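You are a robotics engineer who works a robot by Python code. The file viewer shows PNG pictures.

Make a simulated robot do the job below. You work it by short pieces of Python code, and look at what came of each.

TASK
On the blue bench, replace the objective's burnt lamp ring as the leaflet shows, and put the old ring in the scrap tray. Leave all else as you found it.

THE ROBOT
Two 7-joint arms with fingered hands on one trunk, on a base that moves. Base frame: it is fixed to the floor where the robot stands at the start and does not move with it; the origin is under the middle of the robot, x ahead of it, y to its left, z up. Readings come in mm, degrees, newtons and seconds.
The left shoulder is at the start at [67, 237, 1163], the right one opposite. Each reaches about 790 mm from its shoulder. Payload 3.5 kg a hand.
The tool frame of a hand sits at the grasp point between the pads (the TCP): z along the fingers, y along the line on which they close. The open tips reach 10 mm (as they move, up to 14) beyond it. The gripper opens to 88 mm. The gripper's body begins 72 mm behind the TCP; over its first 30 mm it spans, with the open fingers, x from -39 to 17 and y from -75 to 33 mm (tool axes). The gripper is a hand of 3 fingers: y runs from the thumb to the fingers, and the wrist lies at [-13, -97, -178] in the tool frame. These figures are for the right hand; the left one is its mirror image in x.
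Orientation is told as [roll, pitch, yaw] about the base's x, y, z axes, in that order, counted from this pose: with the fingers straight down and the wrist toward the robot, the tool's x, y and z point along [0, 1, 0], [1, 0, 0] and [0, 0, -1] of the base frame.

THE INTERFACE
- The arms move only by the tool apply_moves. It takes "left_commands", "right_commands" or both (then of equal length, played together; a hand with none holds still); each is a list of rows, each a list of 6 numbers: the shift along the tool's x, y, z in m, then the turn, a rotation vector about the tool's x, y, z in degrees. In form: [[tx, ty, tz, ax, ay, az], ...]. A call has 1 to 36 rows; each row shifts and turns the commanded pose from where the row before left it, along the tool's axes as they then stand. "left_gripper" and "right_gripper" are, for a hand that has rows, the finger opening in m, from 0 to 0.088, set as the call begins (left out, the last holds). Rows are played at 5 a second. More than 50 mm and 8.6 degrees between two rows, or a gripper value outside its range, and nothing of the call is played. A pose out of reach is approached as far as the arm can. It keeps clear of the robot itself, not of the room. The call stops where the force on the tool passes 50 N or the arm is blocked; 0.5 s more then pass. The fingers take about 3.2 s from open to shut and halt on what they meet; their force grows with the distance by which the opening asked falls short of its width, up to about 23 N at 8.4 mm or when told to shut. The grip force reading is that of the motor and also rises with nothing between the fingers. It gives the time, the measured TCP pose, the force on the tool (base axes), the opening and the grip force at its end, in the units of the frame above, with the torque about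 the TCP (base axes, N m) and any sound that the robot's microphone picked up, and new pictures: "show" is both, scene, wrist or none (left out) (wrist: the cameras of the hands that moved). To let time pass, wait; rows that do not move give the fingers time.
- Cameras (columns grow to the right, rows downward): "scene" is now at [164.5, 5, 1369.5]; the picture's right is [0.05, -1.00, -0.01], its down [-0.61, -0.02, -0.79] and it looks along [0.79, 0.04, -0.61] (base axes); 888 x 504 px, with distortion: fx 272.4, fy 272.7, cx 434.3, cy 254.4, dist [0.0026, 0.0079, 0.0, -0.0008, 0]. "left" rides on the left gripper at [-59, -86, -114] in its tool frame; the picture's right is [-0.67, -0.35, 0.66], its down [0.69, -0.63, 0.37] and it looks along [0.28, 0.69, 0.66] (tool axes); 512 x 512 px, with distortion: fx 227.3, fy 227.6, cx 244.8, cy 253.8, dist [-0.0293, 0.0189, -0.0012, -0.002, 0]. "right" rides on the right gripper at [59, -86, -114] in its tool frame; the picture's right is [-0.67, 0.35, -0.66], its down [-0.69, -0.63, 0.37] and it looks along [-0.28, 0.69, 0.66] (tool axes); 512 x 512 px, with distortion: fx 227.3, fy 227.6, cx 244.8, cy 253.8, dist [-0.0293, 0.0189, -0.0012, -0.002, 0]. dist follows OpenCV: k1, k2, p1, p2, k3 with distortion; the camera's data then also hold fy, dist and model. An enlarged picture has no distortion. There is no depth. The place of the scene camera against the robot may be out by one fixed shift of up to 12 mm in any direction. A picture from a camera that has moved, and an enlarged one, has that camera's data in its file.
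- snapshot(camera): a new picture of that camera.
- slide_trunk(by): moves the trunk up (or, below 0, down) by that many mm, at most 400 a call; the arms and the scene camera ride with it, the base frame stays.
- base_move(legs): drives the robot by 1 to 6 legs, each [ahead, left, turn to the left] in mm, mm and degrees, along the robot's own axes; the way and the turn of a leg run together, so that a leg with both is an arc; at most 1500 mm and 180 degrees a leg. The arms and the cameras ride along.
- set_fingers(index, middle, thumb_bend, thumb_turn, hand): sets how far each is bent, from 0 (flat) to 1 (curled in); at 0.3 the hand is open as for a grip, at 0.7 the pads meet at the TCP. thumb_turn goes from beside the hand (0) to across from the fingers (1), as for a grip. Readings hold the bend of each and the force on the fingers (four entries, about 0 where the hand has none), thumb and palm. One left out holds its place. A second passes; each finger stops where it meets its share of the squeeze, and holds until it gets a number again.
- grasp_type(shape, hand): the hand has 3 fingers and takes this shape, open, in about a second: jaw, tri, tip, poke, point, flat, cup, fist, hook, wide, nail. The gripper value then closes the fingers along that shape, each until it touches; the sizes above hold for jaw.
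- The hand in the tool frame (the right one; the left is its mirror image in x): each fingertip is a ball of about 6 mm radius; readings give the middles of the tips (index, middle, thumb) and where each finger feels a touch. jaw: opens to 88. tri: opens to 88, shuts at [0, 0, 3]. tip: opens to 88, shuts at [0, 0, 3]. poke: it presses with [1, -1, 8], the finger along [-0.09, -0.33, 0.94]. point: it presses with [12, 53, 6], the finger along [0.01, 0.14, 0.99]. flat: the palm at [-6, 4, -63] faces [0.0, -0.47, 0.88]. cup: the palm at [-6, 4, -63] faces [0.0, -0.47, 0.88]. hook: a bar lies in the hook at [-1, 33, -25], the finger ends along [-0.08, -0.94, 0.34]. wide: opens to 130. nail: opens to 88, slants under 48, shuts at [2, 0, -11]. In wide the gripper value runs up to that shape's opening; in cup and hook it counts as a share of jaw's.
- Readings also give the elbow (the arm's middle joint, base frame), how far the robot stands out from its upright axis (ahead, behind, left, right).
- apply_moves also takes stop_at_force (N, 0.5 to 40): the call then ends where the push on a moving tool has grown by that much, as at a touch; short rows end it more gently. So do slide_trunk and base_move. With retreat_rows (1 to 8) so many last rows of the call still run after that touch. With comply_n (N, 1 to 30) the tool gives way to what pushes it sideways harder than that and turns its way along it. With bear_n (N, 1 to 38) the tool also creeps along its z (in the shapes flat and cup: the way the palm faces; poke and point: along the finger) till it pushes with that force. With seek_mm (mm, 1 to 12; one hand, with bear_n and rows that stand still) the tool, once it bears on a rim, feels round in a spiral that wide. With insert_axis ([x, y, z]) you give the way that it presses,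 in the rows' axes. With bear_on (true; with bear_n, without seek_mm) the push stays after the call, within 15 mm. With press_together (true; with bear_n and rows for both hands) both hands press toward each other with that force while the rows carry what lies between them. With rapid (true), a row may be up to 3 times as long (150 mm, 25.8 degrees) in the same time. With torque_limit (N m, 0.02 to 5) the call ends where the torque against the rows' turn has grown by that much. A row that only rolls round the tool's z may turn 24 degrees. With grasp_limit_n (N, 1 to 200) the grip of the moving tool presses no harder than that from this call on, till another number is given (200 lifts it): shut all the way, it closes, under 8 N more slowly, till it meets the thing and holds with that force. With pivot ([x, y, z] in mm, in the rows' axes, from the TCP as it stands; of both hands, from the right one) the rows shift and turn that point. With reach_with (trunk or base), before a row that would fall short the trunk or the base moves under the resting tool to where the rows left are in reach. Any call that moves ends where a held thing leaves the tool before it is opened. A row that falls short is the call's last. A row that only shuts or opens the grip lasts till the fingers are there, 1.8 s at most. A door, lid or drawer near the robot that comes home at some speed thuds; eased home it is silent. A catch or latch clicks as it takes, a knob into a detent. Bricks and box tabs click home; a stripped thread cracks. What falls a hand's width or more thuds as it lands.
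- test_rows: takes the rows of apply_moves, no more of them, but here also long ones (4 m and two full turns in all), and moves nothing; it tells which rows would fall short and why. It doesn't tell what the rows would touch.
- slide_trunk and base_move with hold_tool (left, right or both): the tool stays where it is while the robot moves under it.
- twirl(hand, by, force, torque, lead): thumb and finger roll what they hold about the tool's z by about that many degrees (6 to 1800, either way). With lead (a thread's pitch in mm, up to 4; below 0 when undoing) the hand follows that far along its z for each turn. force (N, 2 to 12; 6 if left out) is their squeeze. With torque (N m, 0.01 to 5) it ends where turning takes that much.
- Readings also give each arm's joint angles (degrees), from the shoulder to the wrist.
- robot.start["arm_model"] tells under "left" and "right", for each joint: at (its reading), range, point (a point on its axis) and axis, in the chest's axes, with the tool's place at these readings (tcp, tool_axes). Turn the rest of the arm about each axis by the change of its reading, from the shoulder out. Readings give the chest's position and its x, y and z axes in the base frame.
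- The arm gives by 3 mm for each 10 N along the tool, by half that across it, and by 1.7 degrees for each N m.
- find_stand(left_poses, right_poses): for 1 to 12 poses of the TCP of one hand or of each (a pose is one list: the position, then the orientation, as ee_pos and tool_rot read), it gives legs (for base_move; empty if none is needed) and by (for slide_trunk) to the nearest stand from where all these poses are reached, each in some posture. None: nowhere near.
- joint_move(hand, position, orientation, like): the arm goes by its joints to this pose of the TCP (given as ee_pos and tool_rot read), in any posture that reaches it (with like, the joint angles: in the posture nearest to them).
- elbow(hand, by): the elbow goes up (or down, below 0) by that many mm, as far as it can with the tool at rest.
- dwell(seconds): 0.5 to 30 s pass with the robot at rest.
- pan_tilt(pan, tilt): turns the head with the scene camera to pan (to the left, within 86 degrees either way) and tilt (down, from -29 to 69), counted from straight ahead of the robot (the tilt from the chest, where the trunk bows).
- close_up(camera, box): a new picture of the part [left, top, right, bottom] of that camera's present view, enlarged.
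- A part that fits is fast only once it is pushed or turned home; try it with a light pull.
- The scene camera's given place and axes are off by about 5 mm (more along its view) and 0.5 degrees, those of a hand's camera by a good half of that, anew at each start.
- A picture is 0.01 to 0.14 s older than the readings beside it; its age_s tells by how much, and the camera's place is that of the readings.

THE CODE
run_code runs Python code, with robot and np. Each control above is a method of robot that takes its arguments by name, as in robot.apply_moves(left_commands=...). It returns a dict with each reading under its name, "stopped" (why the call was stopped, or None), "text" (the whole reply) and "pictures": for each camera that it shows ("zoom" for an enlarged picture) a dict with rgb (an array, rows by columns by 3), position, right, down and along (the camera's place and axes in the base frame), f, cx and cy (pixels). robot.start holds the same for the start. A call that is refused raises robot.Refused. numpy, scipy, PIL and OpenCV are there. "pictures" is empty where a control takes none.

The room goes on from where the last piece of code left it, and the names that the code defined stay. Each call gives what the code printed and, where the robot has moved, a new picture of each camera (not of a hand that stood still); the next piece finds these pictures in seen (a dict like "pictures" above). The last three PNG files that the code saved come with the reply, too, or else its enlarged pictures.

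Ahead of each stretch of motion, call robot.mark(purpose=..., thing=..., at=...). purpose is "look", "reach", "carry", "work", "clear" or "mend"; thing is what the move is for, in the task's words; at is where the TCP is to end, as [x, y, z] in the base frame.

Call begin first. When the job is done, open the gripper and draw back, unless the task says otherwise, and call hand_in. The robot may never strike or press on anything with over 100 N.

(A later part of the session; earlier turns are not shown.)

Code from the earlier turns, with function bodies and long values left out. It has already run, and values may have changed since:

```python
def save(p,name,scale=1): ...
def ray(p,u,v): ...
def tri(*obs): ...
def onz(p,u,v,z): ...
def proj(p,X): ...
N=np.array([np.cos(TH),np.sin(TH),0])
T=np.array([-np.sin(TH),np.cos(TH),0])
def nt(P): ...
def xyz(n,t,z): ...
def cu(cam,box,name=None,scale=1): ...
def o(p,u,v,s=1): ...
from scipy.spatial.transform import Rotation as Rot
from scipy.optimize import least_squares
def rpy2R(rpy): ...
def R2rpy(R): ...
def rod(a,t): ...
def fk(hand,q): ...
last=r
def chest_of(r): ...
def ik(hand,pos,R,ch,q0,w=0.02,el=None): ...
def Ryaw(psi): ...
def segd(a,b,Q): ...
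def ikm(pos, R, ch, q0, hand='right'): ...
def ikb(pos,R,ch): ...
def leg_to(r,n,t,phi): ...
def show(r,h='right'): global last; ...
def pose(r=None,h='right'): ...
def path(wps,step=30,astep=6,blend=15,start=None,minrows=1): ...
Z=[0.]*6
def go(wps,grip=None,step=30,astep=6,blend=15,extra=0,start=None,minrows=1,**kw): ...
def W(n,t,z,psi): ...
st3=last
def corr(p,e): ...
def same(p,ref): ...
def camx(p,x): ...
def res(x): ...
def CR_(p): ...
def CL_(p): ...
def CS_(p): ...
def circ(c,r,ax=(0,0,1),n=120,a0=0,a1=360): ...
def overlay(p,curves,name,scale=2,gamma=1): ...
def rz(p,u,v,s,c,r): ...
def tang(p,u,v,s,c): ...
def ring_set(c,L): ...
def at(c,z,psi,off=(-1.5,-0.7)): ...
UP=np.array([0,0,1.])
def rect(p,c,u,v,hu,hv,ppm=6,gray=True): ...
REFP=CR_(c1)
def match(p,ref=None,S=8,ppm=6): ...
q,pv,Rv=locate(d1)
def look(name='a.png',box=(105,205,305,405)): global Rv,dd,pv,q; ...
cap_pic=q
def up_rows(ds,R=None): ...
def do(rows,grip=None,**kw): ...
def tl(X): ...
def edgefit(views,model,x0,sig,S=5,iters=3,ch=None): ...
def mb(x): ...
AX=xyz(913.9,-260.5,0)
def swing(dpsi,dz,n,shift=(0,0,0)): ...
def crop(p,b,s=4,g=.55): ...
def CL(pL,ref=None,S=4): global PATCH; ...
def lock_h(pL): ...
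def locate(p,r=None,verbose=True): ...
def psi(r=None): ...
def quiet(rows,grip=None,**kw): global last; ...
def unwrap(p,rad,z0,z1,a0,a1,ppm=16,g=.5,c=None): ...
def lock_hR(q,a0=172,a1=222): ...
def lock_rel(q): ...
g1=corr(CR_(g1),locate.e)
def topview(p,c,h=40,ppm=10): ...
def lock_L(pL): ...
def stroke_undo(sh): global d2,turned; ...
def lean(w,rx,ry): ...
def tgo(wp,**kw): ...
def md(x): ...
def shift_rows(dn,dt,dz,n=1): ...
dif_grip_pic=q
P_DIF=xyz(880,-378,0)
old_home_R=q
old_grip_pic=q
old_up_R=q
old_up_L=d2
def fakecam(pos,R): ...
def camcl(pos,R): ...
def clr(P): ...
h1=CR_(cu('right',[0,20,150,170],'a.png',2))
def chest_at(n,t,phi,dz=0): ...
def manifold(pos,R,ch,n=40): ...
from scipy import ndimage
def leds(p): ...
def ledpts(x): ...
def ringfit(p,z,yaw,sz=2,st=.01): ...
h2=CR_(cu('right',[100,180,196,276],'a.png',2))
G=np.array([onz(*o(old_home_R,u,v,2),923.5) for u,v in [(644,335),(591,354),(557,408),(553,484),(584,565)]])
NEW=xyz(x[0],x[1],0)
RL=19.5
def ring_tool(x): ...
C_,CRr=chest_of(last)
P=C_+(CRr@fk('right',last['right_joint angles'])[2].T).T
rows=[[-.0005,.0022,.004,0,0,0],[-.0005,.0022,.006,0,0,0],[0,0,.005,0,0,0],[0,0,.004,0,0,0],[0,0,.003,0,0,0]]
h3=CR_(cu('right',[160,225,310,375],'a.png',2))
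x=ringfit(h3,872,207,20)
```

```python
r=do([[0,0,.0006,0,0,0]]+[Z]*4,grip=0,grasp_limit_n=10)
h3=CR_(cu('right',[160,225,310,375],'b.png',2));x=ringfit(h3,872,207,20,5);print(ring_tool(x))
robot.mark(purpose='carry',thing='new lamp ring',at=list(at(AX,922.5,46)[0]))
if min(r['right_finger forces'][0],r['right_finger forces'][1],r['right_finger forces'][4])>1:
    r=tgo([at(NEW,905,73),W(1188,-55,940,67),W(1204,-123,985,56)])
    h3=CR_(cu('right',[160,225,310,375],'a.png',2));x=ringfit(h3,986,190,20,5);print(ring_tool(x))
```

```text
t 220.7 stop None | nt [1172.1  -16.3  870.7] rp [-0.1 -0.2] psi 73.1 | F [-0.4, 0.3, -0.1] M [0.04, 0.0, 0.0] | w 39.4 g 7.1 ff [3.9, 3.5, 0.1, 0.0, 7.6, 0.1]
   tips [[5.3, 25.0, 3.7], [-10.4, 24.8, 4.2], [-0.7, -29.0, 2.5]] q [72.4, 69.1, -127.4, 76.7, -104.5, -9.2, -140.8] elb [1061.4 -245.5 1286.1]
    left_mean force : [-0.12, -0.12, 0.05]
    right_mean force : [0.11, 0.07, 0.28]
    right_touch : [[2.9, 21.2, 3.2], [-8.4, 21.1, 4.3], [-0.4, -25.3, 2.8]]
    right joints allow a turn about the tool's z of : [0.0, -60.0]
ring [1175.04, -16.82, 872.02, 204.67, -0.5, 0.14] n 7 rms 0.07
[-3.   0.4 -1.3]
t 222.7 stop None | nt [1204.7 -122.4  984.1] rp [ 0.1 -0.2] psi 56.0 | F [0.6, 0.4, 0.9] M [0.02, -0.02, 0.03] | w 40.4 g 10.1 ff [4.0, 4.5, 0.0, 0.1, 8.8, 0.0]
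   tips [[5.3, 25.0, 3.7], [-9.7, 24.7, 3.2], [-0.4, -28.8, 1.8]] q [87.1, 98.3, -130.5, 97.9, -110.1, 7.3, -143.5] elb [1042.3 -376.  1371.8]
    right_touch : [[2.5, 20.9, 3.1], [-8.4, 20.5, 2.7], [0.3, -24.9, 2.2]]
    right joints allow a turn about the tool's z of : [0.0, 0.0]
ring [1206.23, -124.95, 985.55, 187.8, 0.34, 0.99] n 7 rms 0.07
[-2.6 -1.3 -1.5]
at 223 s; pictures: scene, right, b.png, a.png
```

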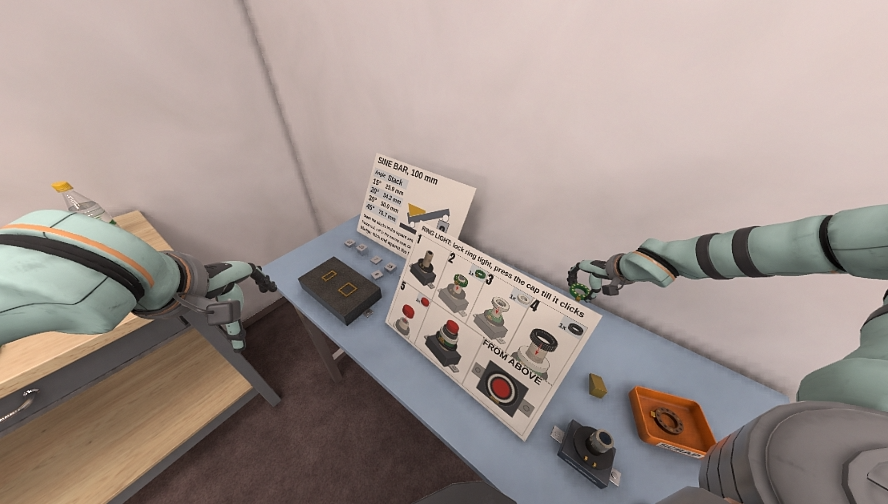

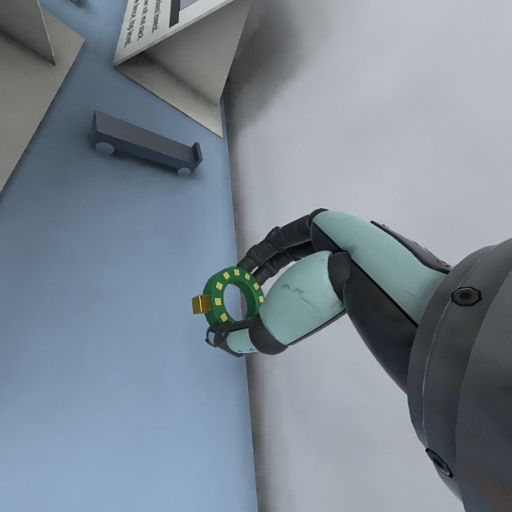

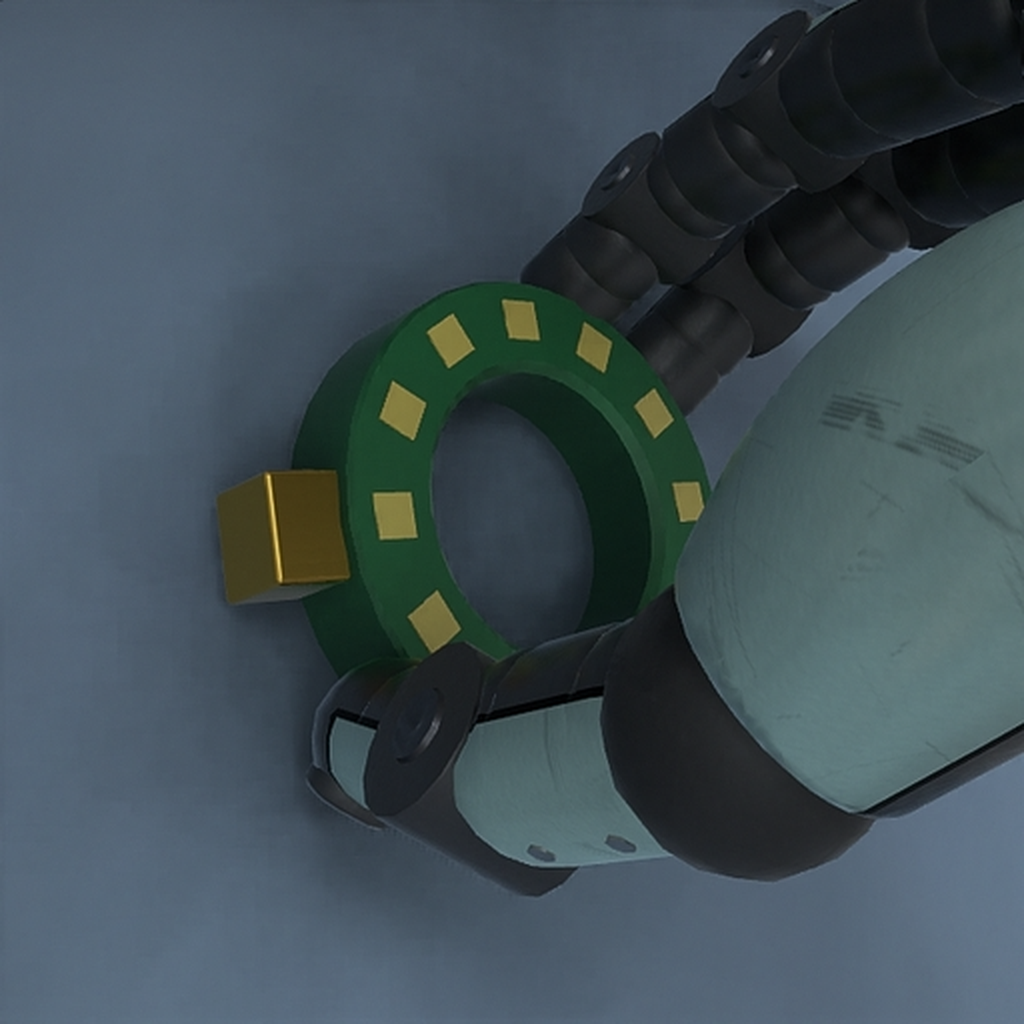

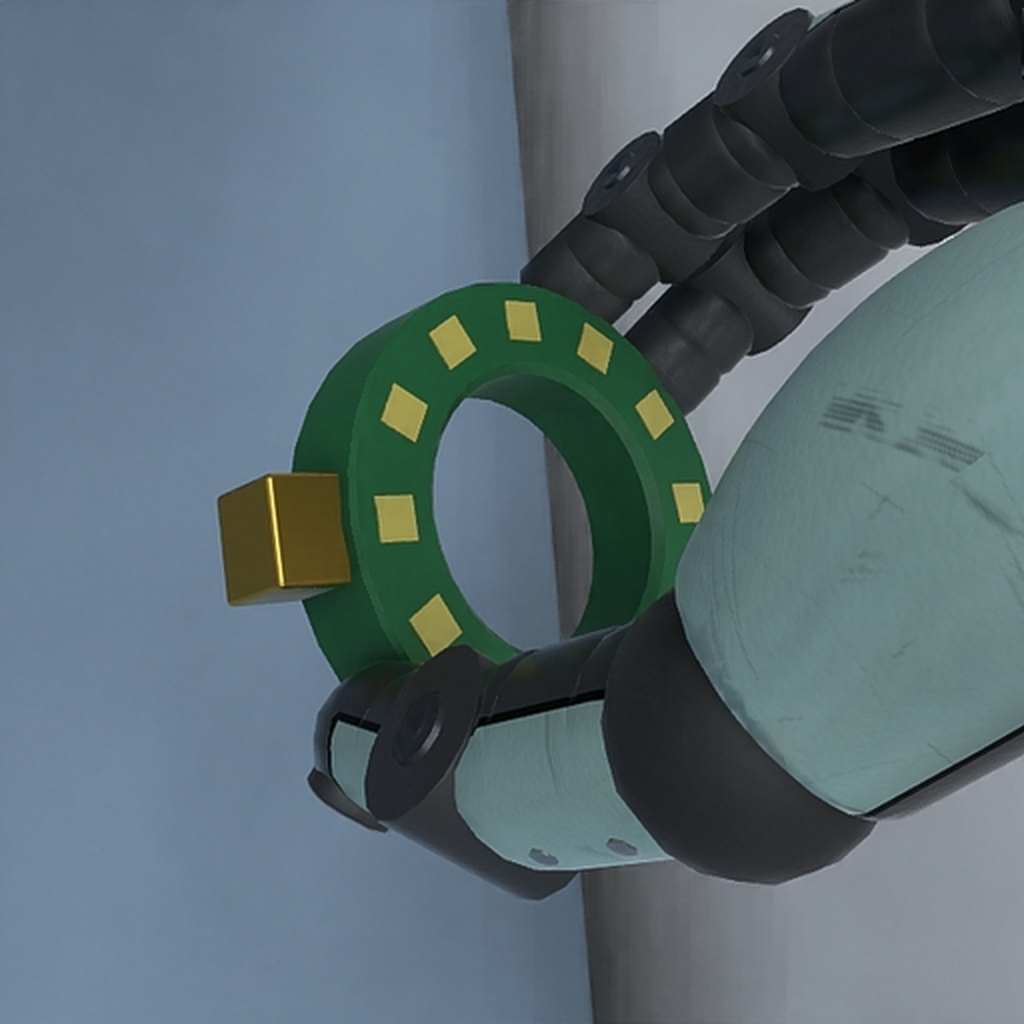

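```python
def camM(p):
    M=np.array([p['right'],p['down'],p['along']]).T;U,_,Vt=np.linalg.svd(M);return U@Vt
_p,_R=pose(st3);CT_R=camM(REFP).T@_R;CT_p=camM(REFP).T@(_p-REFP['position'])
def tool_of(q): M=camM(q);return q['position']+M@CT_p,M@CT_R
_loc=locate
def locate(p,r=None,verbose=True):
    q,_,_=_loc(p,r,False);pt,Rt=tool_of(q)
    if verbose: print('vis',nt(pt),'rpy',np.round(R2rpy(Rt)-[0,0,15.9],2).tolist(),'minus reading',nt(pt-pose(r)[0]),'e',locate.e.round(2))
    return q,pt,Rt
def intool(q,X): p,R=tool_of(q);return (R.T@(np.array(X)-p)).round(1)
print('cap',intool(cap_pic,np.r_[AX[:2],958.5]),'dif',intool(dif_grip_pic,np.r_[AX[:2],928.5]),'old',intool(old_grip_pic,np.r_[AX[:2],923.5]),'new',intool(h3,xyz(*x[:3])))
lg=leg_to(last,359,-323,17.3);print(lg)
r=robot.base_move(legs=[lg]);show(r);print(nt(np.r_[r['robot x, y, heading'][:2],0]),r['robot x, y, heading'][2]-15.9)
ch=chest_at(359,-323,17.3,0);print(ikb(pose()[0],pose()[1],ch)[0:2])
```

```text
cap [-0.7 -1.2  0.1] dif [-1.7 -0.9  4.1] old [-2.2 -0.7 -1.4] new [-3.  -2.  -1.4]
[-230.86907307059715, 5.736452885006733, -40.8]
t 225.6 stop None | nt [ 904.5 -709.   983.9] rp [0.2 0. ] psi 14.7 | F [0.6, -0.2, 0.8] M [-0.02, 0.0, 0.0] | w 39.9 g 7.3 ff [4.0, 4.9, 0.1, 0.0, 9.5, 0.0]
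   tips [[4.7, 23.8, 2.8], [-10.6, 24.9, 2.1], [-0.4, -28.8, 1.8]] q [87.1, 98.3, -130.6, 98.0, -110.1, 7.3, -143.5] elb [ 620.  -787.2 1370.6]
    right_touch : [[4.4, 20.4, 3.0], [-8.9, 21.1, 3.4], [-0.2, -25.0, 1.8]]
[ 364.4 -319.     0. ] 16.800000000000004
(array([ -11.96788274,  140.54800151,  -30.56161148,  105.53975159,
       -142.53441447,  -15.57359334,  -77.07358384]), np.float64(0.018473279716980828))
at 226 s; pictures: scene, right, left
```

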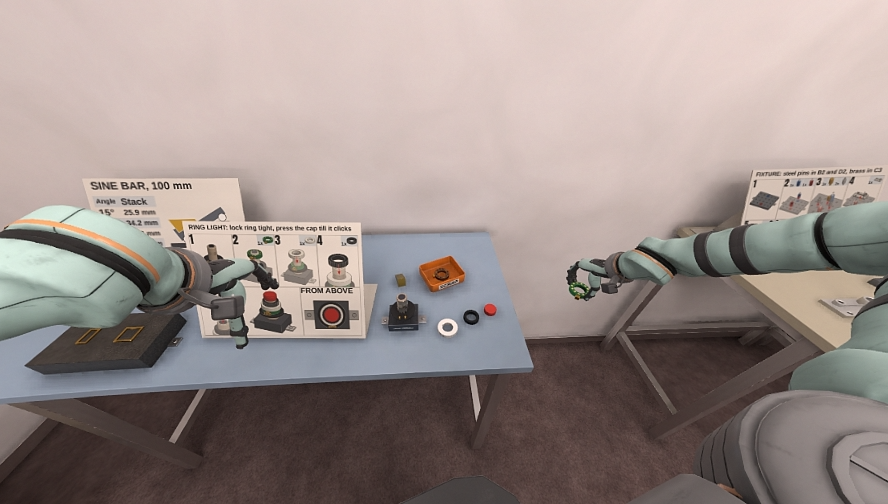

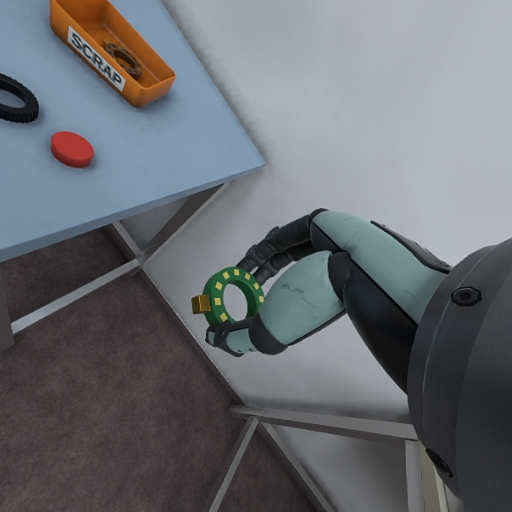

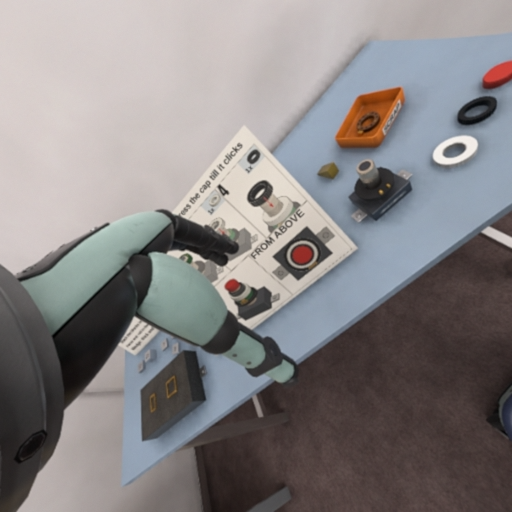

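```python
NOFF=(-3,-2)
r=tgo([at(AX,1160,44,NOFF)],step=40)
r=robot.slide_trunk(by=-130);show(r);show(r,'left');print(r['chest position'])
```

```text
t 229.6 stop None | nt [ 911.4 -253.8 1157.4] rp [-0.2 -0.2] psi 43.9 | F [0.2, -0.1, -0.2] M [-0.03, -0.02, 0.0] | w 40.0 g 10.1 ff [4.7, 4.8, 0.0, 0.0, 9.7, 0.0]
   tips [[4.7, 23.8, 2.8], [-8.7, 24.7, 2.6], [-0.4, -28.8, 1.8]] q [108.3, 54.7, -104.6, 97.8, -107.7, 46.1, -145.9] elb [ 741.  -587.2 1425.9]
    right_touch : [[2.8, 21.2, 3.0], [-8.7, 20.5, 3.1], [-0.3, -25.1, 2.6]]
    right joints allow a turn about the tool's z of : [150.0, -10.0]
t 231.7 stop None | nt [ 913.  -257.7 1029.7] rp [-0.2  0.3] psi 43.9 | F [-0.5, 0.3, -0.3] M [0.0, -0.02, 0.0] | w 40.0 g 9.9 ff [4.8, 4.8, 0.1, 0.0, 9.7, 0.0]
   tips [[4.7, 23.8, 2.8], [-8.7, 24.7, 2.6], [-0.4, -28.8, 1.8]] q [108.8, 61.8, -93.6, 106.6, -117.0, 57.7, -145.6] elb [ 775.5 -603.7 1268.3]
    right_touch : [[2.6, 20.3, 3.3], [-8.5, 21.2, 3.1], [0.1, -25.5, 1.8]]
t 231.7 stop None | nt [ 716.7  -76.4 1049.1] rp [ 0.2 -0.1] psi 1.5 | F [0.4, 0.0, 0.9] M [-0.01, 0.01, 0.01] | w 87.7 g 0.1 ff [0.0, 0.1, 0.0, 0.1, 0.0, 0.0]
   tips [[-4.9, 49.0, 2.3], [8.9, 50.6, 2.8], [-0.2, -50.4, 1.1]] q [94.1, 73.2, -67.0, 139.3, 96.7, -92.1, 104.0] elb [ 491.2  192.1 1234.4]
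    right_touch : [[2.6, 20.3, 3.3], [-8.5, 21.2, 3.1], [0.1, -25.5, 1.8]]
[448.1, -200.1, 1153.6]
at 232 s; pictures: scene, right, left
```

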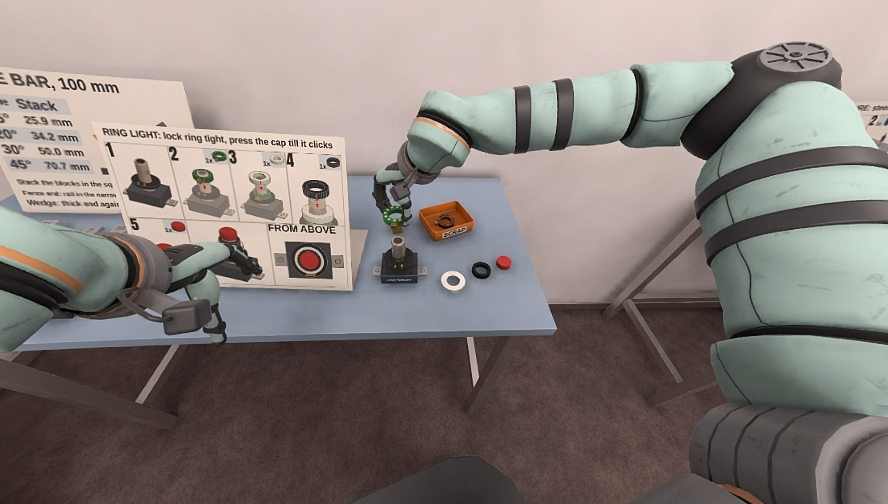

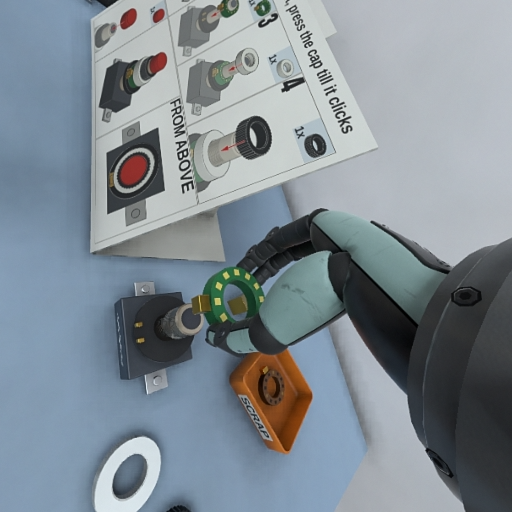

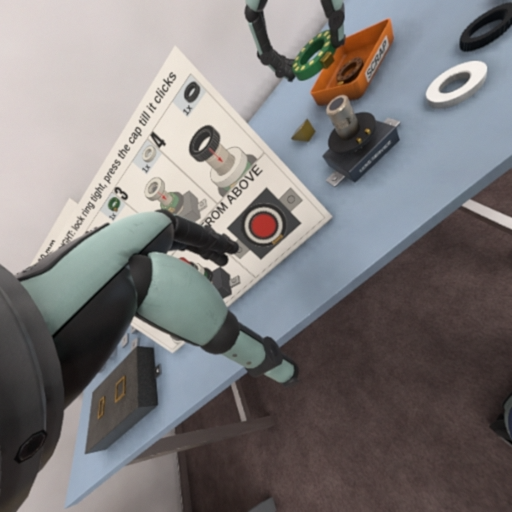

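```python
Lo=CL(old_up_L)
pa,e1_=tri(o(old_up_R,268,547,2),o(Lo,603,733,2));pb,e2_=tri(o(old_up_R,275,641,2),o(Lo,672,663,2))
mid=(pa+pb)/2-AX;SLOT=np.degrees(np.arctan2(mid@T,mid@N))%360;print(nt(pa),nt(pb),e1_,e2_,SLOT)
d1=look();x=ringfit(q,pv[2]+1.4,176,2,3);print(intool(q,xyz(*x[:3])))
PS=R2rpy(Rv)[2]-15.9+SLOT-x[3];print(PS)
robot.mark(purpose='carry',thing='new lamp ring',at=list(at(AX,922,PS,NOFF)[0]))
r=tgo([at(AX,979,PS,NOFF)],start=(pv,Rv),step=14,extra=2)
d1=look();x=ringfit(q,pv[2]+1.4,180,2,3)
d2=cu('left',[280,45,410,175],'b.png',2);LREF=d2
Lc=CL(d2,S=7);xl=ringfit(Lc,x[2],180,.1,3)
```

```text
[ 885.1 -253.8  918. ] [ 885.3 -268.3  918. ] [0.3, 0.3] [0.3, 0.3] 181.09021486359396
vis [ 912.4 -256.5 1030.4] rpy [-0.21, 0.38, 43.95] minus reading [-0.6  1.2  0.7] e [-0.06  0.72 -0.69 -0.04 -0.04 -0.01]
ring [912.85, -259.93, 1031.93, 175.52, -0.55, 0.11] n 7 rms 0.04
[-2.8 -2.1 -1.5]
49.5173593961554
t 234.2 stop None | nt [ 912.8 -257.2  977.7] rp [ 0.  -0.2] psi 49.5 | F [0.5, -0.4, -1.3] M [0.01, -0.02, 0.0] | w 40.0 g 9.5 ff [4.7, 4.8, 0.1, 0.0, 9.7, 0.0]
   tips [[4.7, 23.8, 2.8], [-8.7, 24.7, 2.6], [-0.4, -28.8, 1.8]] q [102.0, 60.6, -94.5, 106.2, -120.2, 49.8, -146.6] elb [ 782.9 -604.2 1238.5]
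    left_mean force : [-0.01, 0.11, -0.14]
    right_mean force : [0.12, -0.13, 0.0]
    right_touch : [[2.5, 20.4, 2.9], [-9.0, 20.8, 2.4], [-0.1, -25.0, 2.4]]
    right joints allow a turn about the tool's z of : [360.0, -10.0]
vis [ 912.1 -256.5  977.1] rpy [0.03, -0.07, 49.56] minus reading [-0.7  0.7 -0.6] e [-0.51  1.06 -2.28 -0.06 -0.07 -0.08]
ring [912.88, -259.87, 978.64, 181.14, -0.07, -0.07] n 7 rms 0.04
ring [914.41, -260.81, 978.69, 180.91, -0.61, 0.47] n 5 rms 0.28
at 234 s; pictures: scene, right, a.png, b.png
```

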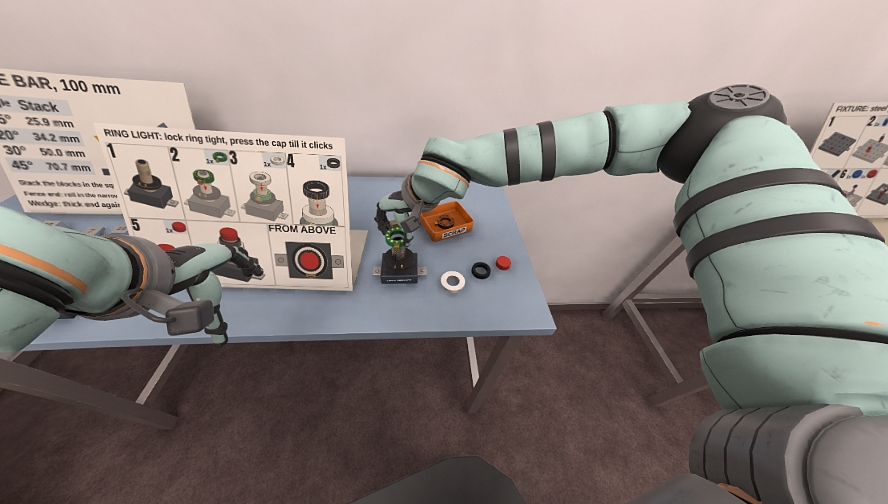

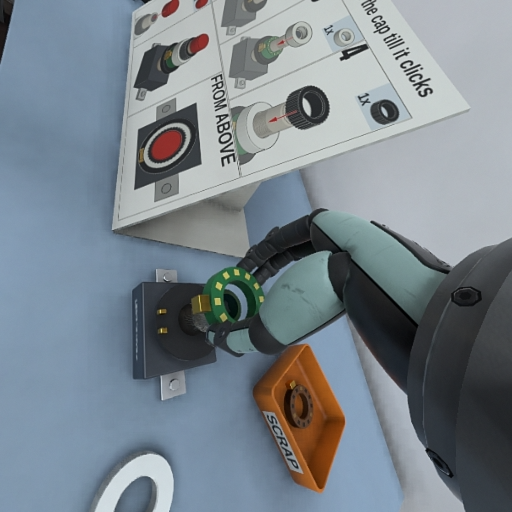

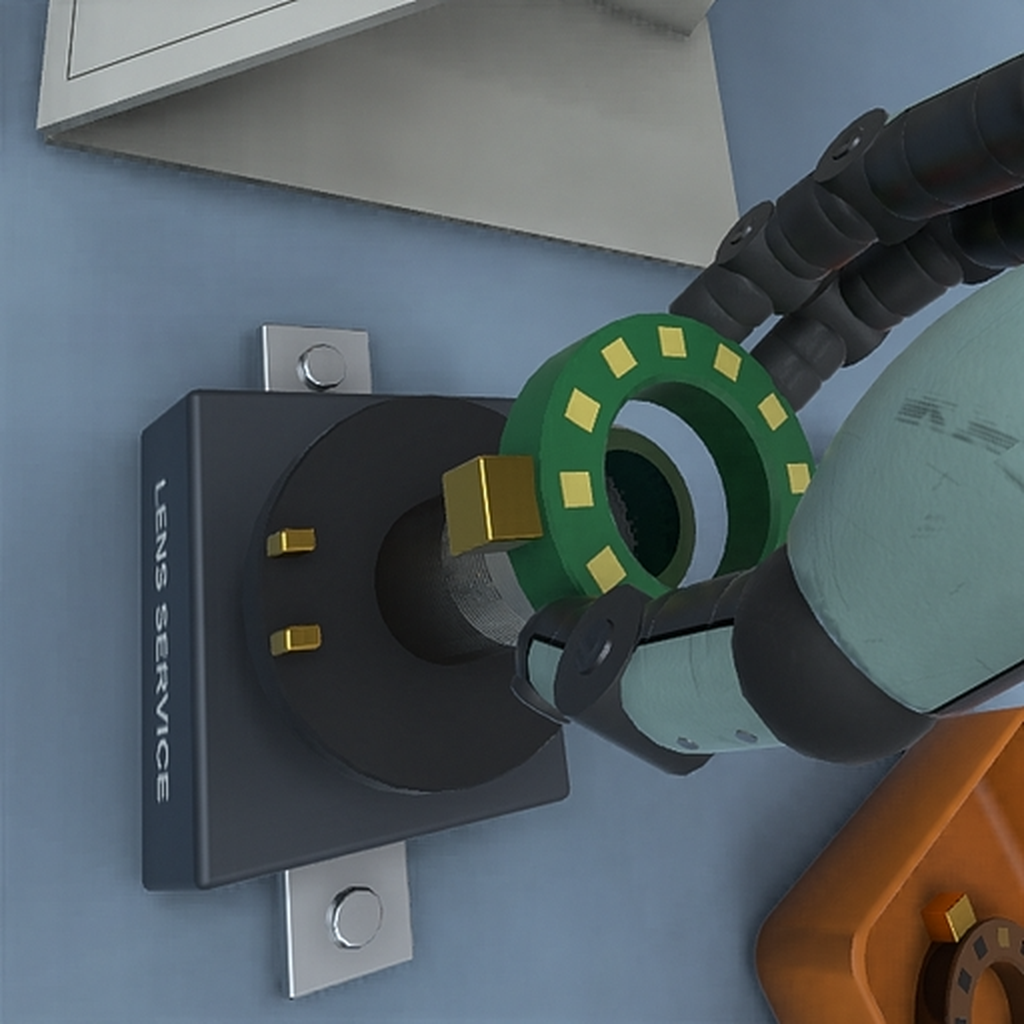

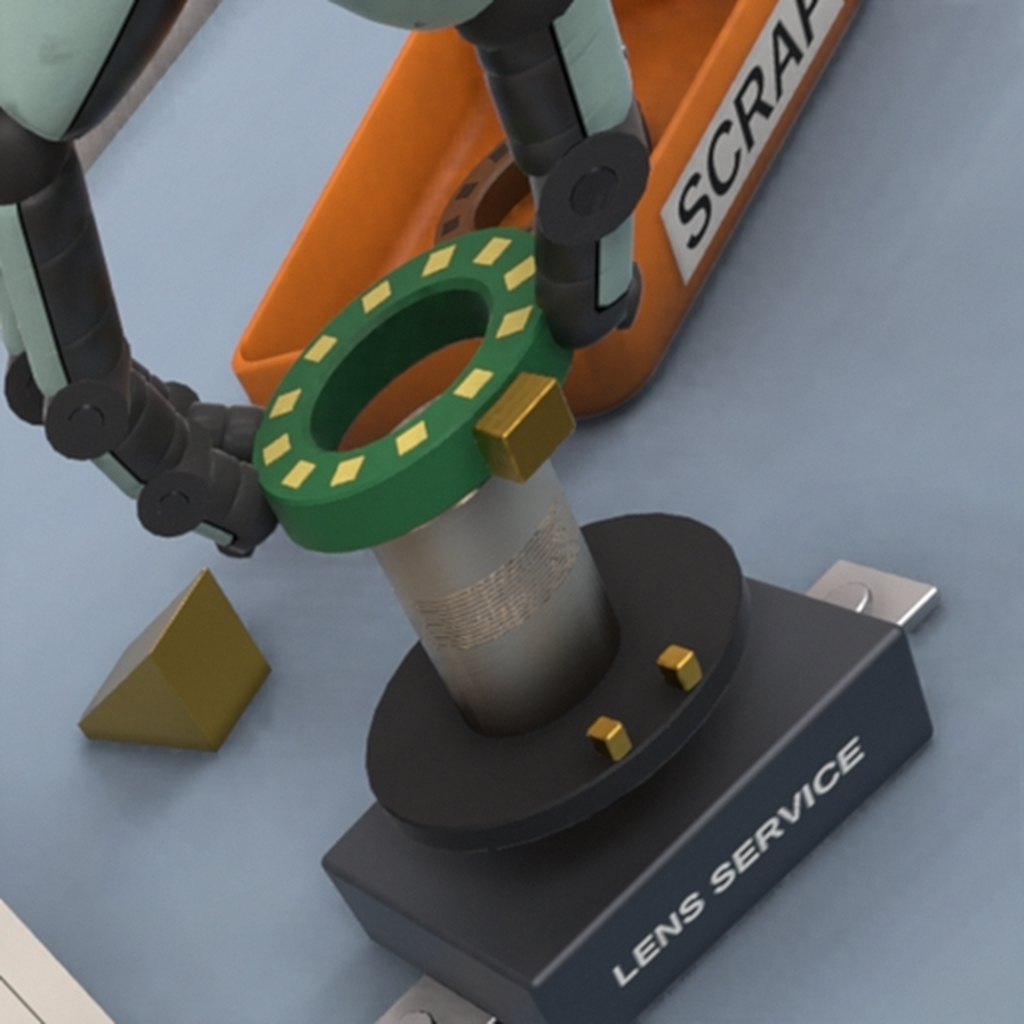

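```python
rows=shift_rows(0.7,-0.3,-2)+up_rows([-2,-2,-2,-3,-4]+[-5]*5+[-4,-3])
r=do(rows,stop_at_force=4)
d1=look();d2=cu('left',[295,60,415,180],'b.png',2)
try: x=ringfit(q,pv[2]+1.4,180,1,1)
except Exception as ex: print(ex)
```

```text
t 237.1 stop None | nt [ 915.3 -257.1  929. ] rp [ 0.1 -0.2] psi 49.5 | F [0.0, 0.0, 0.5] M [0.02, 0.01, 0.02] | w 40.2 g 7.4 ff [3.0, 4.5, 0.0, 0.0, 7.7, 0.0]
   tips [[4.7, 23.8, 2.8], [-10.3, 23.3, 3.1], [-0.3, -29.6, 3.2]] q [96.7, 58.0, -95.5, 104.7, -127.0, 46.6, -141.7] elb [ 789.6 -603.4 1213.9]
    right_touch : [[3.3, 21.2, 2.7], [-8.5, 19.5, 2.6], [0.0, -24.4, 3.1]]
    right joints allow a turn about the tool's z of : [220.0, -10.0]
vis [ 913.8 -256.4  931.6] rpy [0.15, 0.15, 49.47] minus reading [-1.5  0.7  2.6] e [ 0.29 -0.19 -1.91 -0.17 -0.13 -0.08]
ring [914.74, -260.32, 932.84, 181.13, -0.1, 0.09] n 4 rms 0.06
at 237 s; pictures: scene, right, a.png, b.png
```

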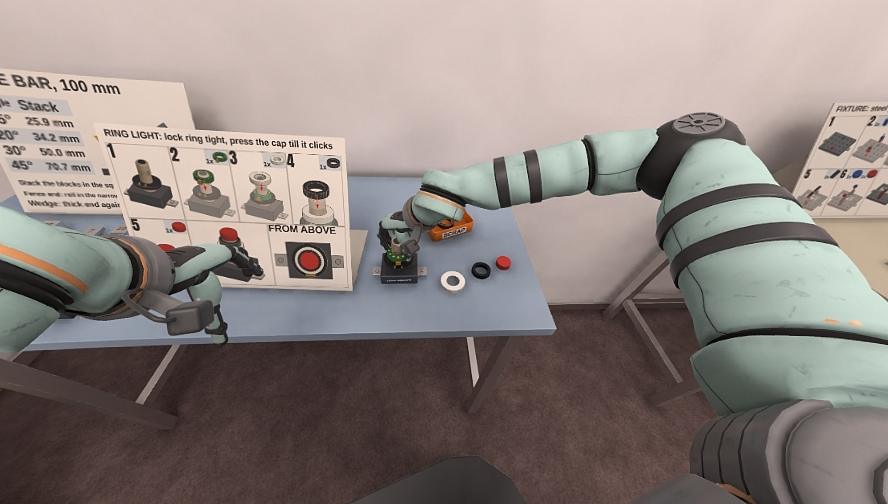

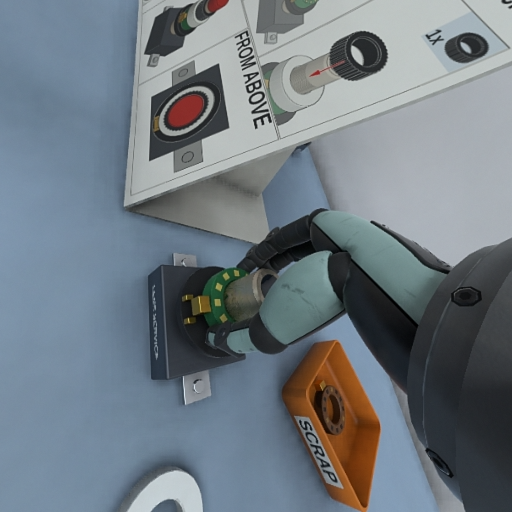

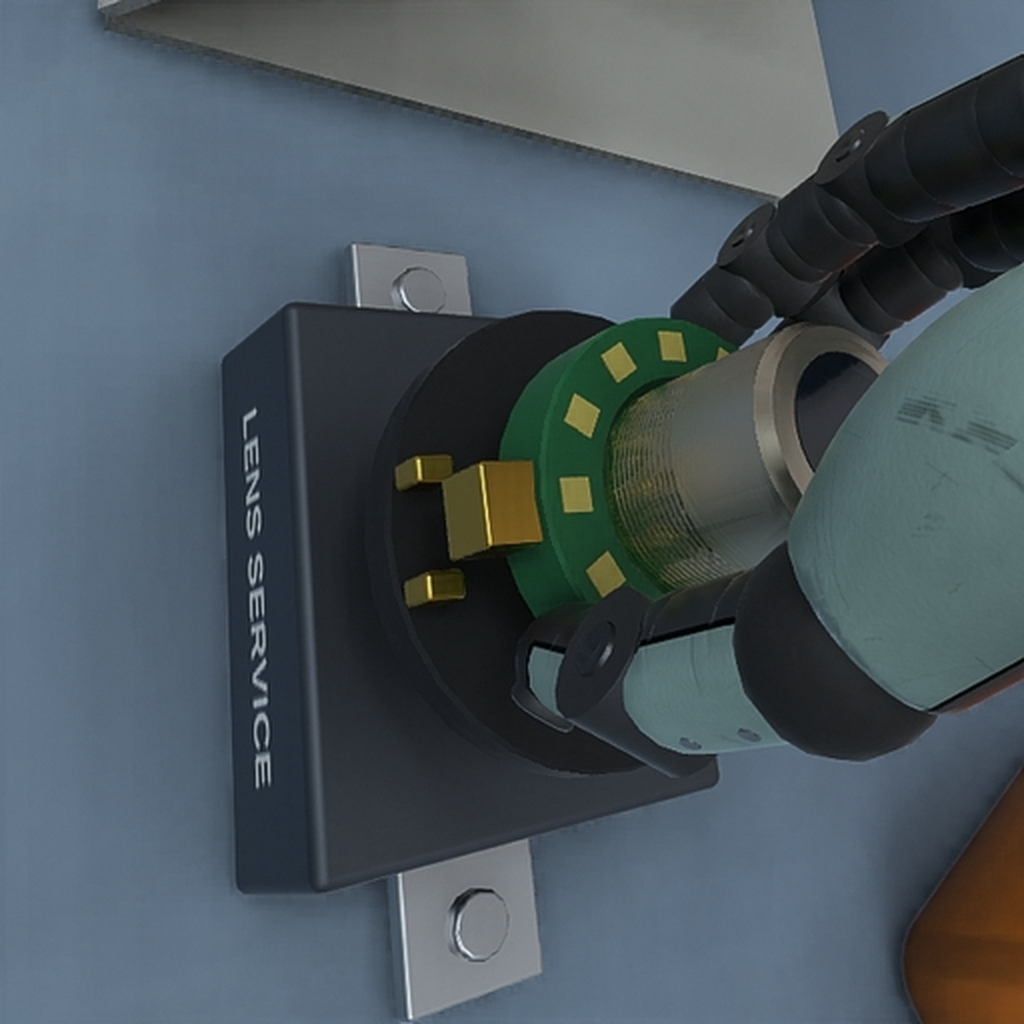

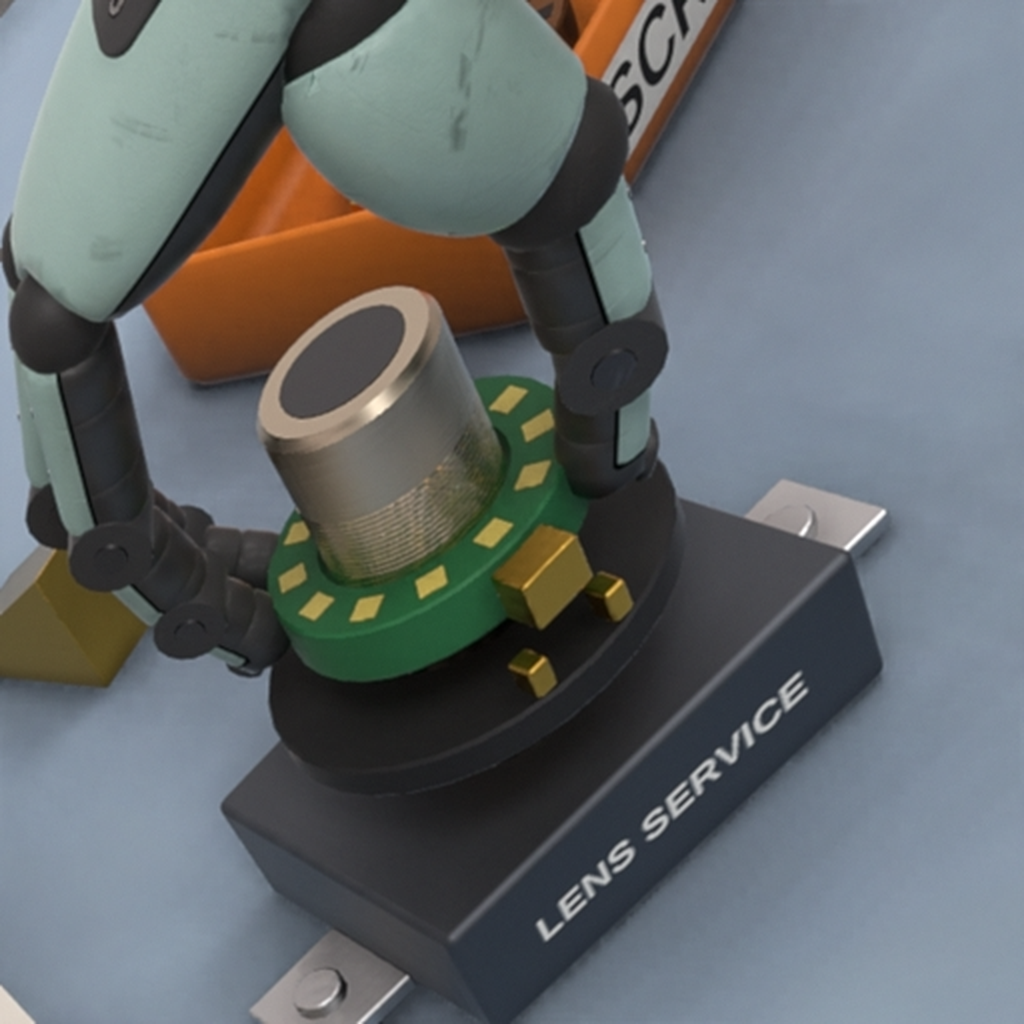

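```python
def onn(p,u,v,n):
    oo,d=ray(*o(p,u,v,2));return nt(oo+d*(n-oo@N)/(d@N))
tl_,tr_=onn(q,442,485,883.3),onn(q,450,562,883.3);pl,pr=onn(q,420,486,883.3),onn(q,432,572,883.3)
print('tab bottom corners',tl_,tr_,'posts inner top',pl,pr)
gl,gr=pl[1]-tl_[1],tr_[1]-pr[1];print(gl,gr)
if min(gl,gr)>0.15:
    r=do(up_rows([-2,-2,-2,-1.5,-1.5,-1.5,-1.5,-1.5]),stop_at_force=3)
    d1=look();d2=cu('left',[295,60,415,180],'b.png',2)
    x=ringfit(q,pv[2]+1.4,180,1,1)
```

```text
tab bottom corners [ 883.3 -257.   922.6] [ 883.3 -266.1  922.9] posts inner top [ 883.3 -255.9  917.2] [ 883.3 -266.5  918.5]
1.0999999999999943 0.39999999999997726
t 239.2 stop stopped in row 8 (right hand): the force on the tool changed by as much as was asked; the commanded pose now lies on the row's line, as far along as the tool got | nt [ 915.1 -256.   919.7] rp [ 0.  -0.2] psi 49.5 | F [-0.5, 0.1, 0.7] M [-0.03, -0.02, 0.0] | w 40.0 g 8.3 ff [4.6, 4.5, 0.0, 0.0, 8.8, 0.0]
   tips [[4.7, 23.8, 2.8], [-9.6, 24.0, 3.2], [0.0, -30.1, 1.7]] q [95.4, 57.3, -95.7, 104.1, -128.5, 45.9, -140.8] elb [ 792.8 -597.3 1205.9]
    right_touch : [[4.2, 21.6, 5.2], [-9.3, 20.8, 3.0], [-0.2, -26.4, 2.5]]
    right joints allow a turn about the tool's z of : [220.0, -10.0]
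    stopped in row 8 (right hand) : the force on the tool changed by as much as was asked; the commanded pose now lies on the row's line, as far along as the tool got
vis [ 914.1 -256.   920.5] rpy [0.06, 0.27, 49.37] minus reading [-1.  -0.   0.8] e [ 0.48 -0.4  -1.3  -0.36 -0.26  0.01]
ring [914.91, -259.81, 921.91, 181.06, -0.18, 0.06] n 5 rms 0.06
at 239 s; pictures: scene, right, a.png, b.png
```

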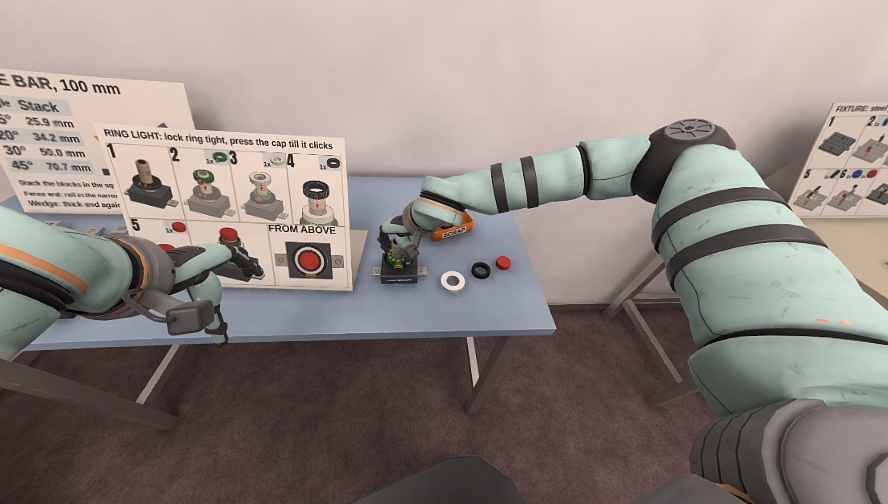

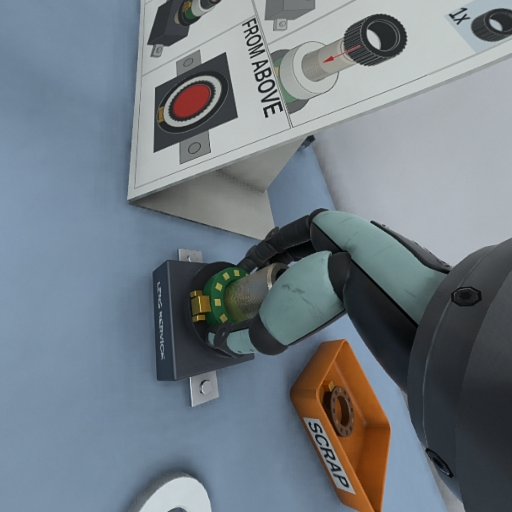

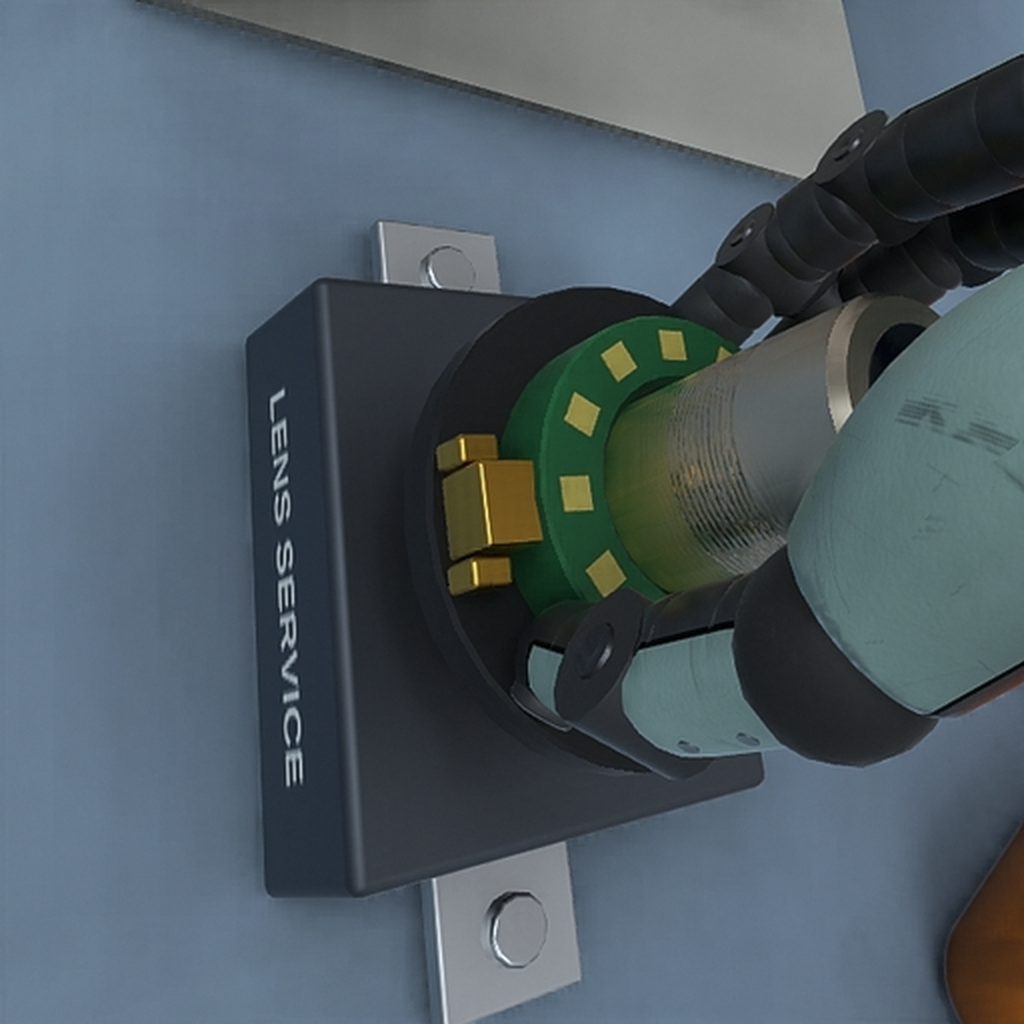

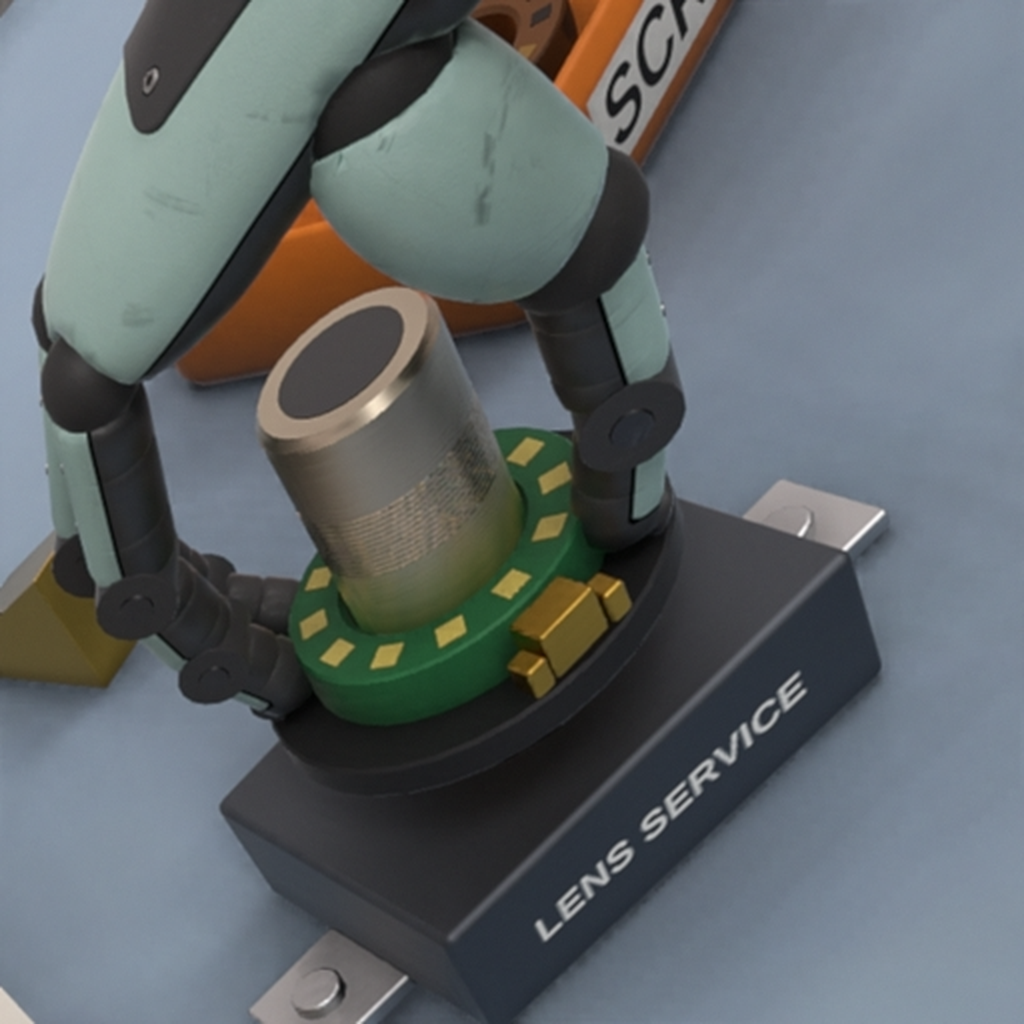

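```python
robot.mark(purpose='clear',thing='new lamp ring',at=list(at(AX,985,49)[0]))
r=quiet([Z],grip=58)
robot.mark(purpose='reach',thing='white diffuser ring',at=list(at(P_DIF,870,35)[0]))
r=tgo([at(AX,990,48,NOFF),at(xyz(892,-340,0),988,39),at(P_DIF,945,35),at(P_DIF,893,35)],blend=14,grip=66,extra=1)
def az_of(q,c): return np.degrees(np.arctan2((q['position']-c)@T,(q['position']-c)@N))%360
def m_dif(x): return [(xyz(x[0],x[1],x[2]),27,UP),(xyz(x[0],x[1],x[2]-10.05),27,UP)]
q=CR_(cu('right',[150,215,320,385]));az=az_of(q,P_DIF)
xd2=edgefit([(q,[(0,az-150,az+20),(1,az-50,az+20)])],m_dif,[880,-378,871],[4,4,1.5],S=12,iters=5)
overlay(q,[circ(*c) for c in m_dif(xd2)],'a.png');print(intool(q,xyz(*xd2)))
d2=cu('left',[315,90,415,190],'b.png',2);Lc=CL(d2);ringfit(Lc,923,181,1,1)
```

```text
t 240.7  [ 914.6 -256.5  920.2] psi 49.5 F [-0.15, -0.26, 0.43] Mz 0.03 ff [0.0, 0.0, 0.0, 0.0, 0.0, 0.0]  
t 243.3 stop None | nt [ 879.1 -376.   892.9] rp [-0.1 -0.2] psi 35.1 | F [0.6, -0.4, 0.0] M [0.0, 0.03, 0.01] | w 65.5 g 0.0 ff [0.0, 0.0, 0.0, 0.0, 0.1, 0.0]
   tips [[5.1, 39.2, 3.1], [-8.7, 38.9, 3.3], [0.2, -39.4, 1.6]] q [87.5, 76.1, -97.5, 123.9, -150.6, 52.4, -120.9] elb [ 747.9 -693.3 1202.1]
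    right joints allow a turn about the tool's z of : [350.0, -30.0]
fit [ 882.   -377.54  869.21] med res px 0.26 n 55
[-2.7 -0.4 22. ]
ring [915.4, -260.78, 922.14, 181.31, -0.56, 0.04] n 7 rms 0.12
at 243 s; pictures: scene, right, a.png, b.png
```

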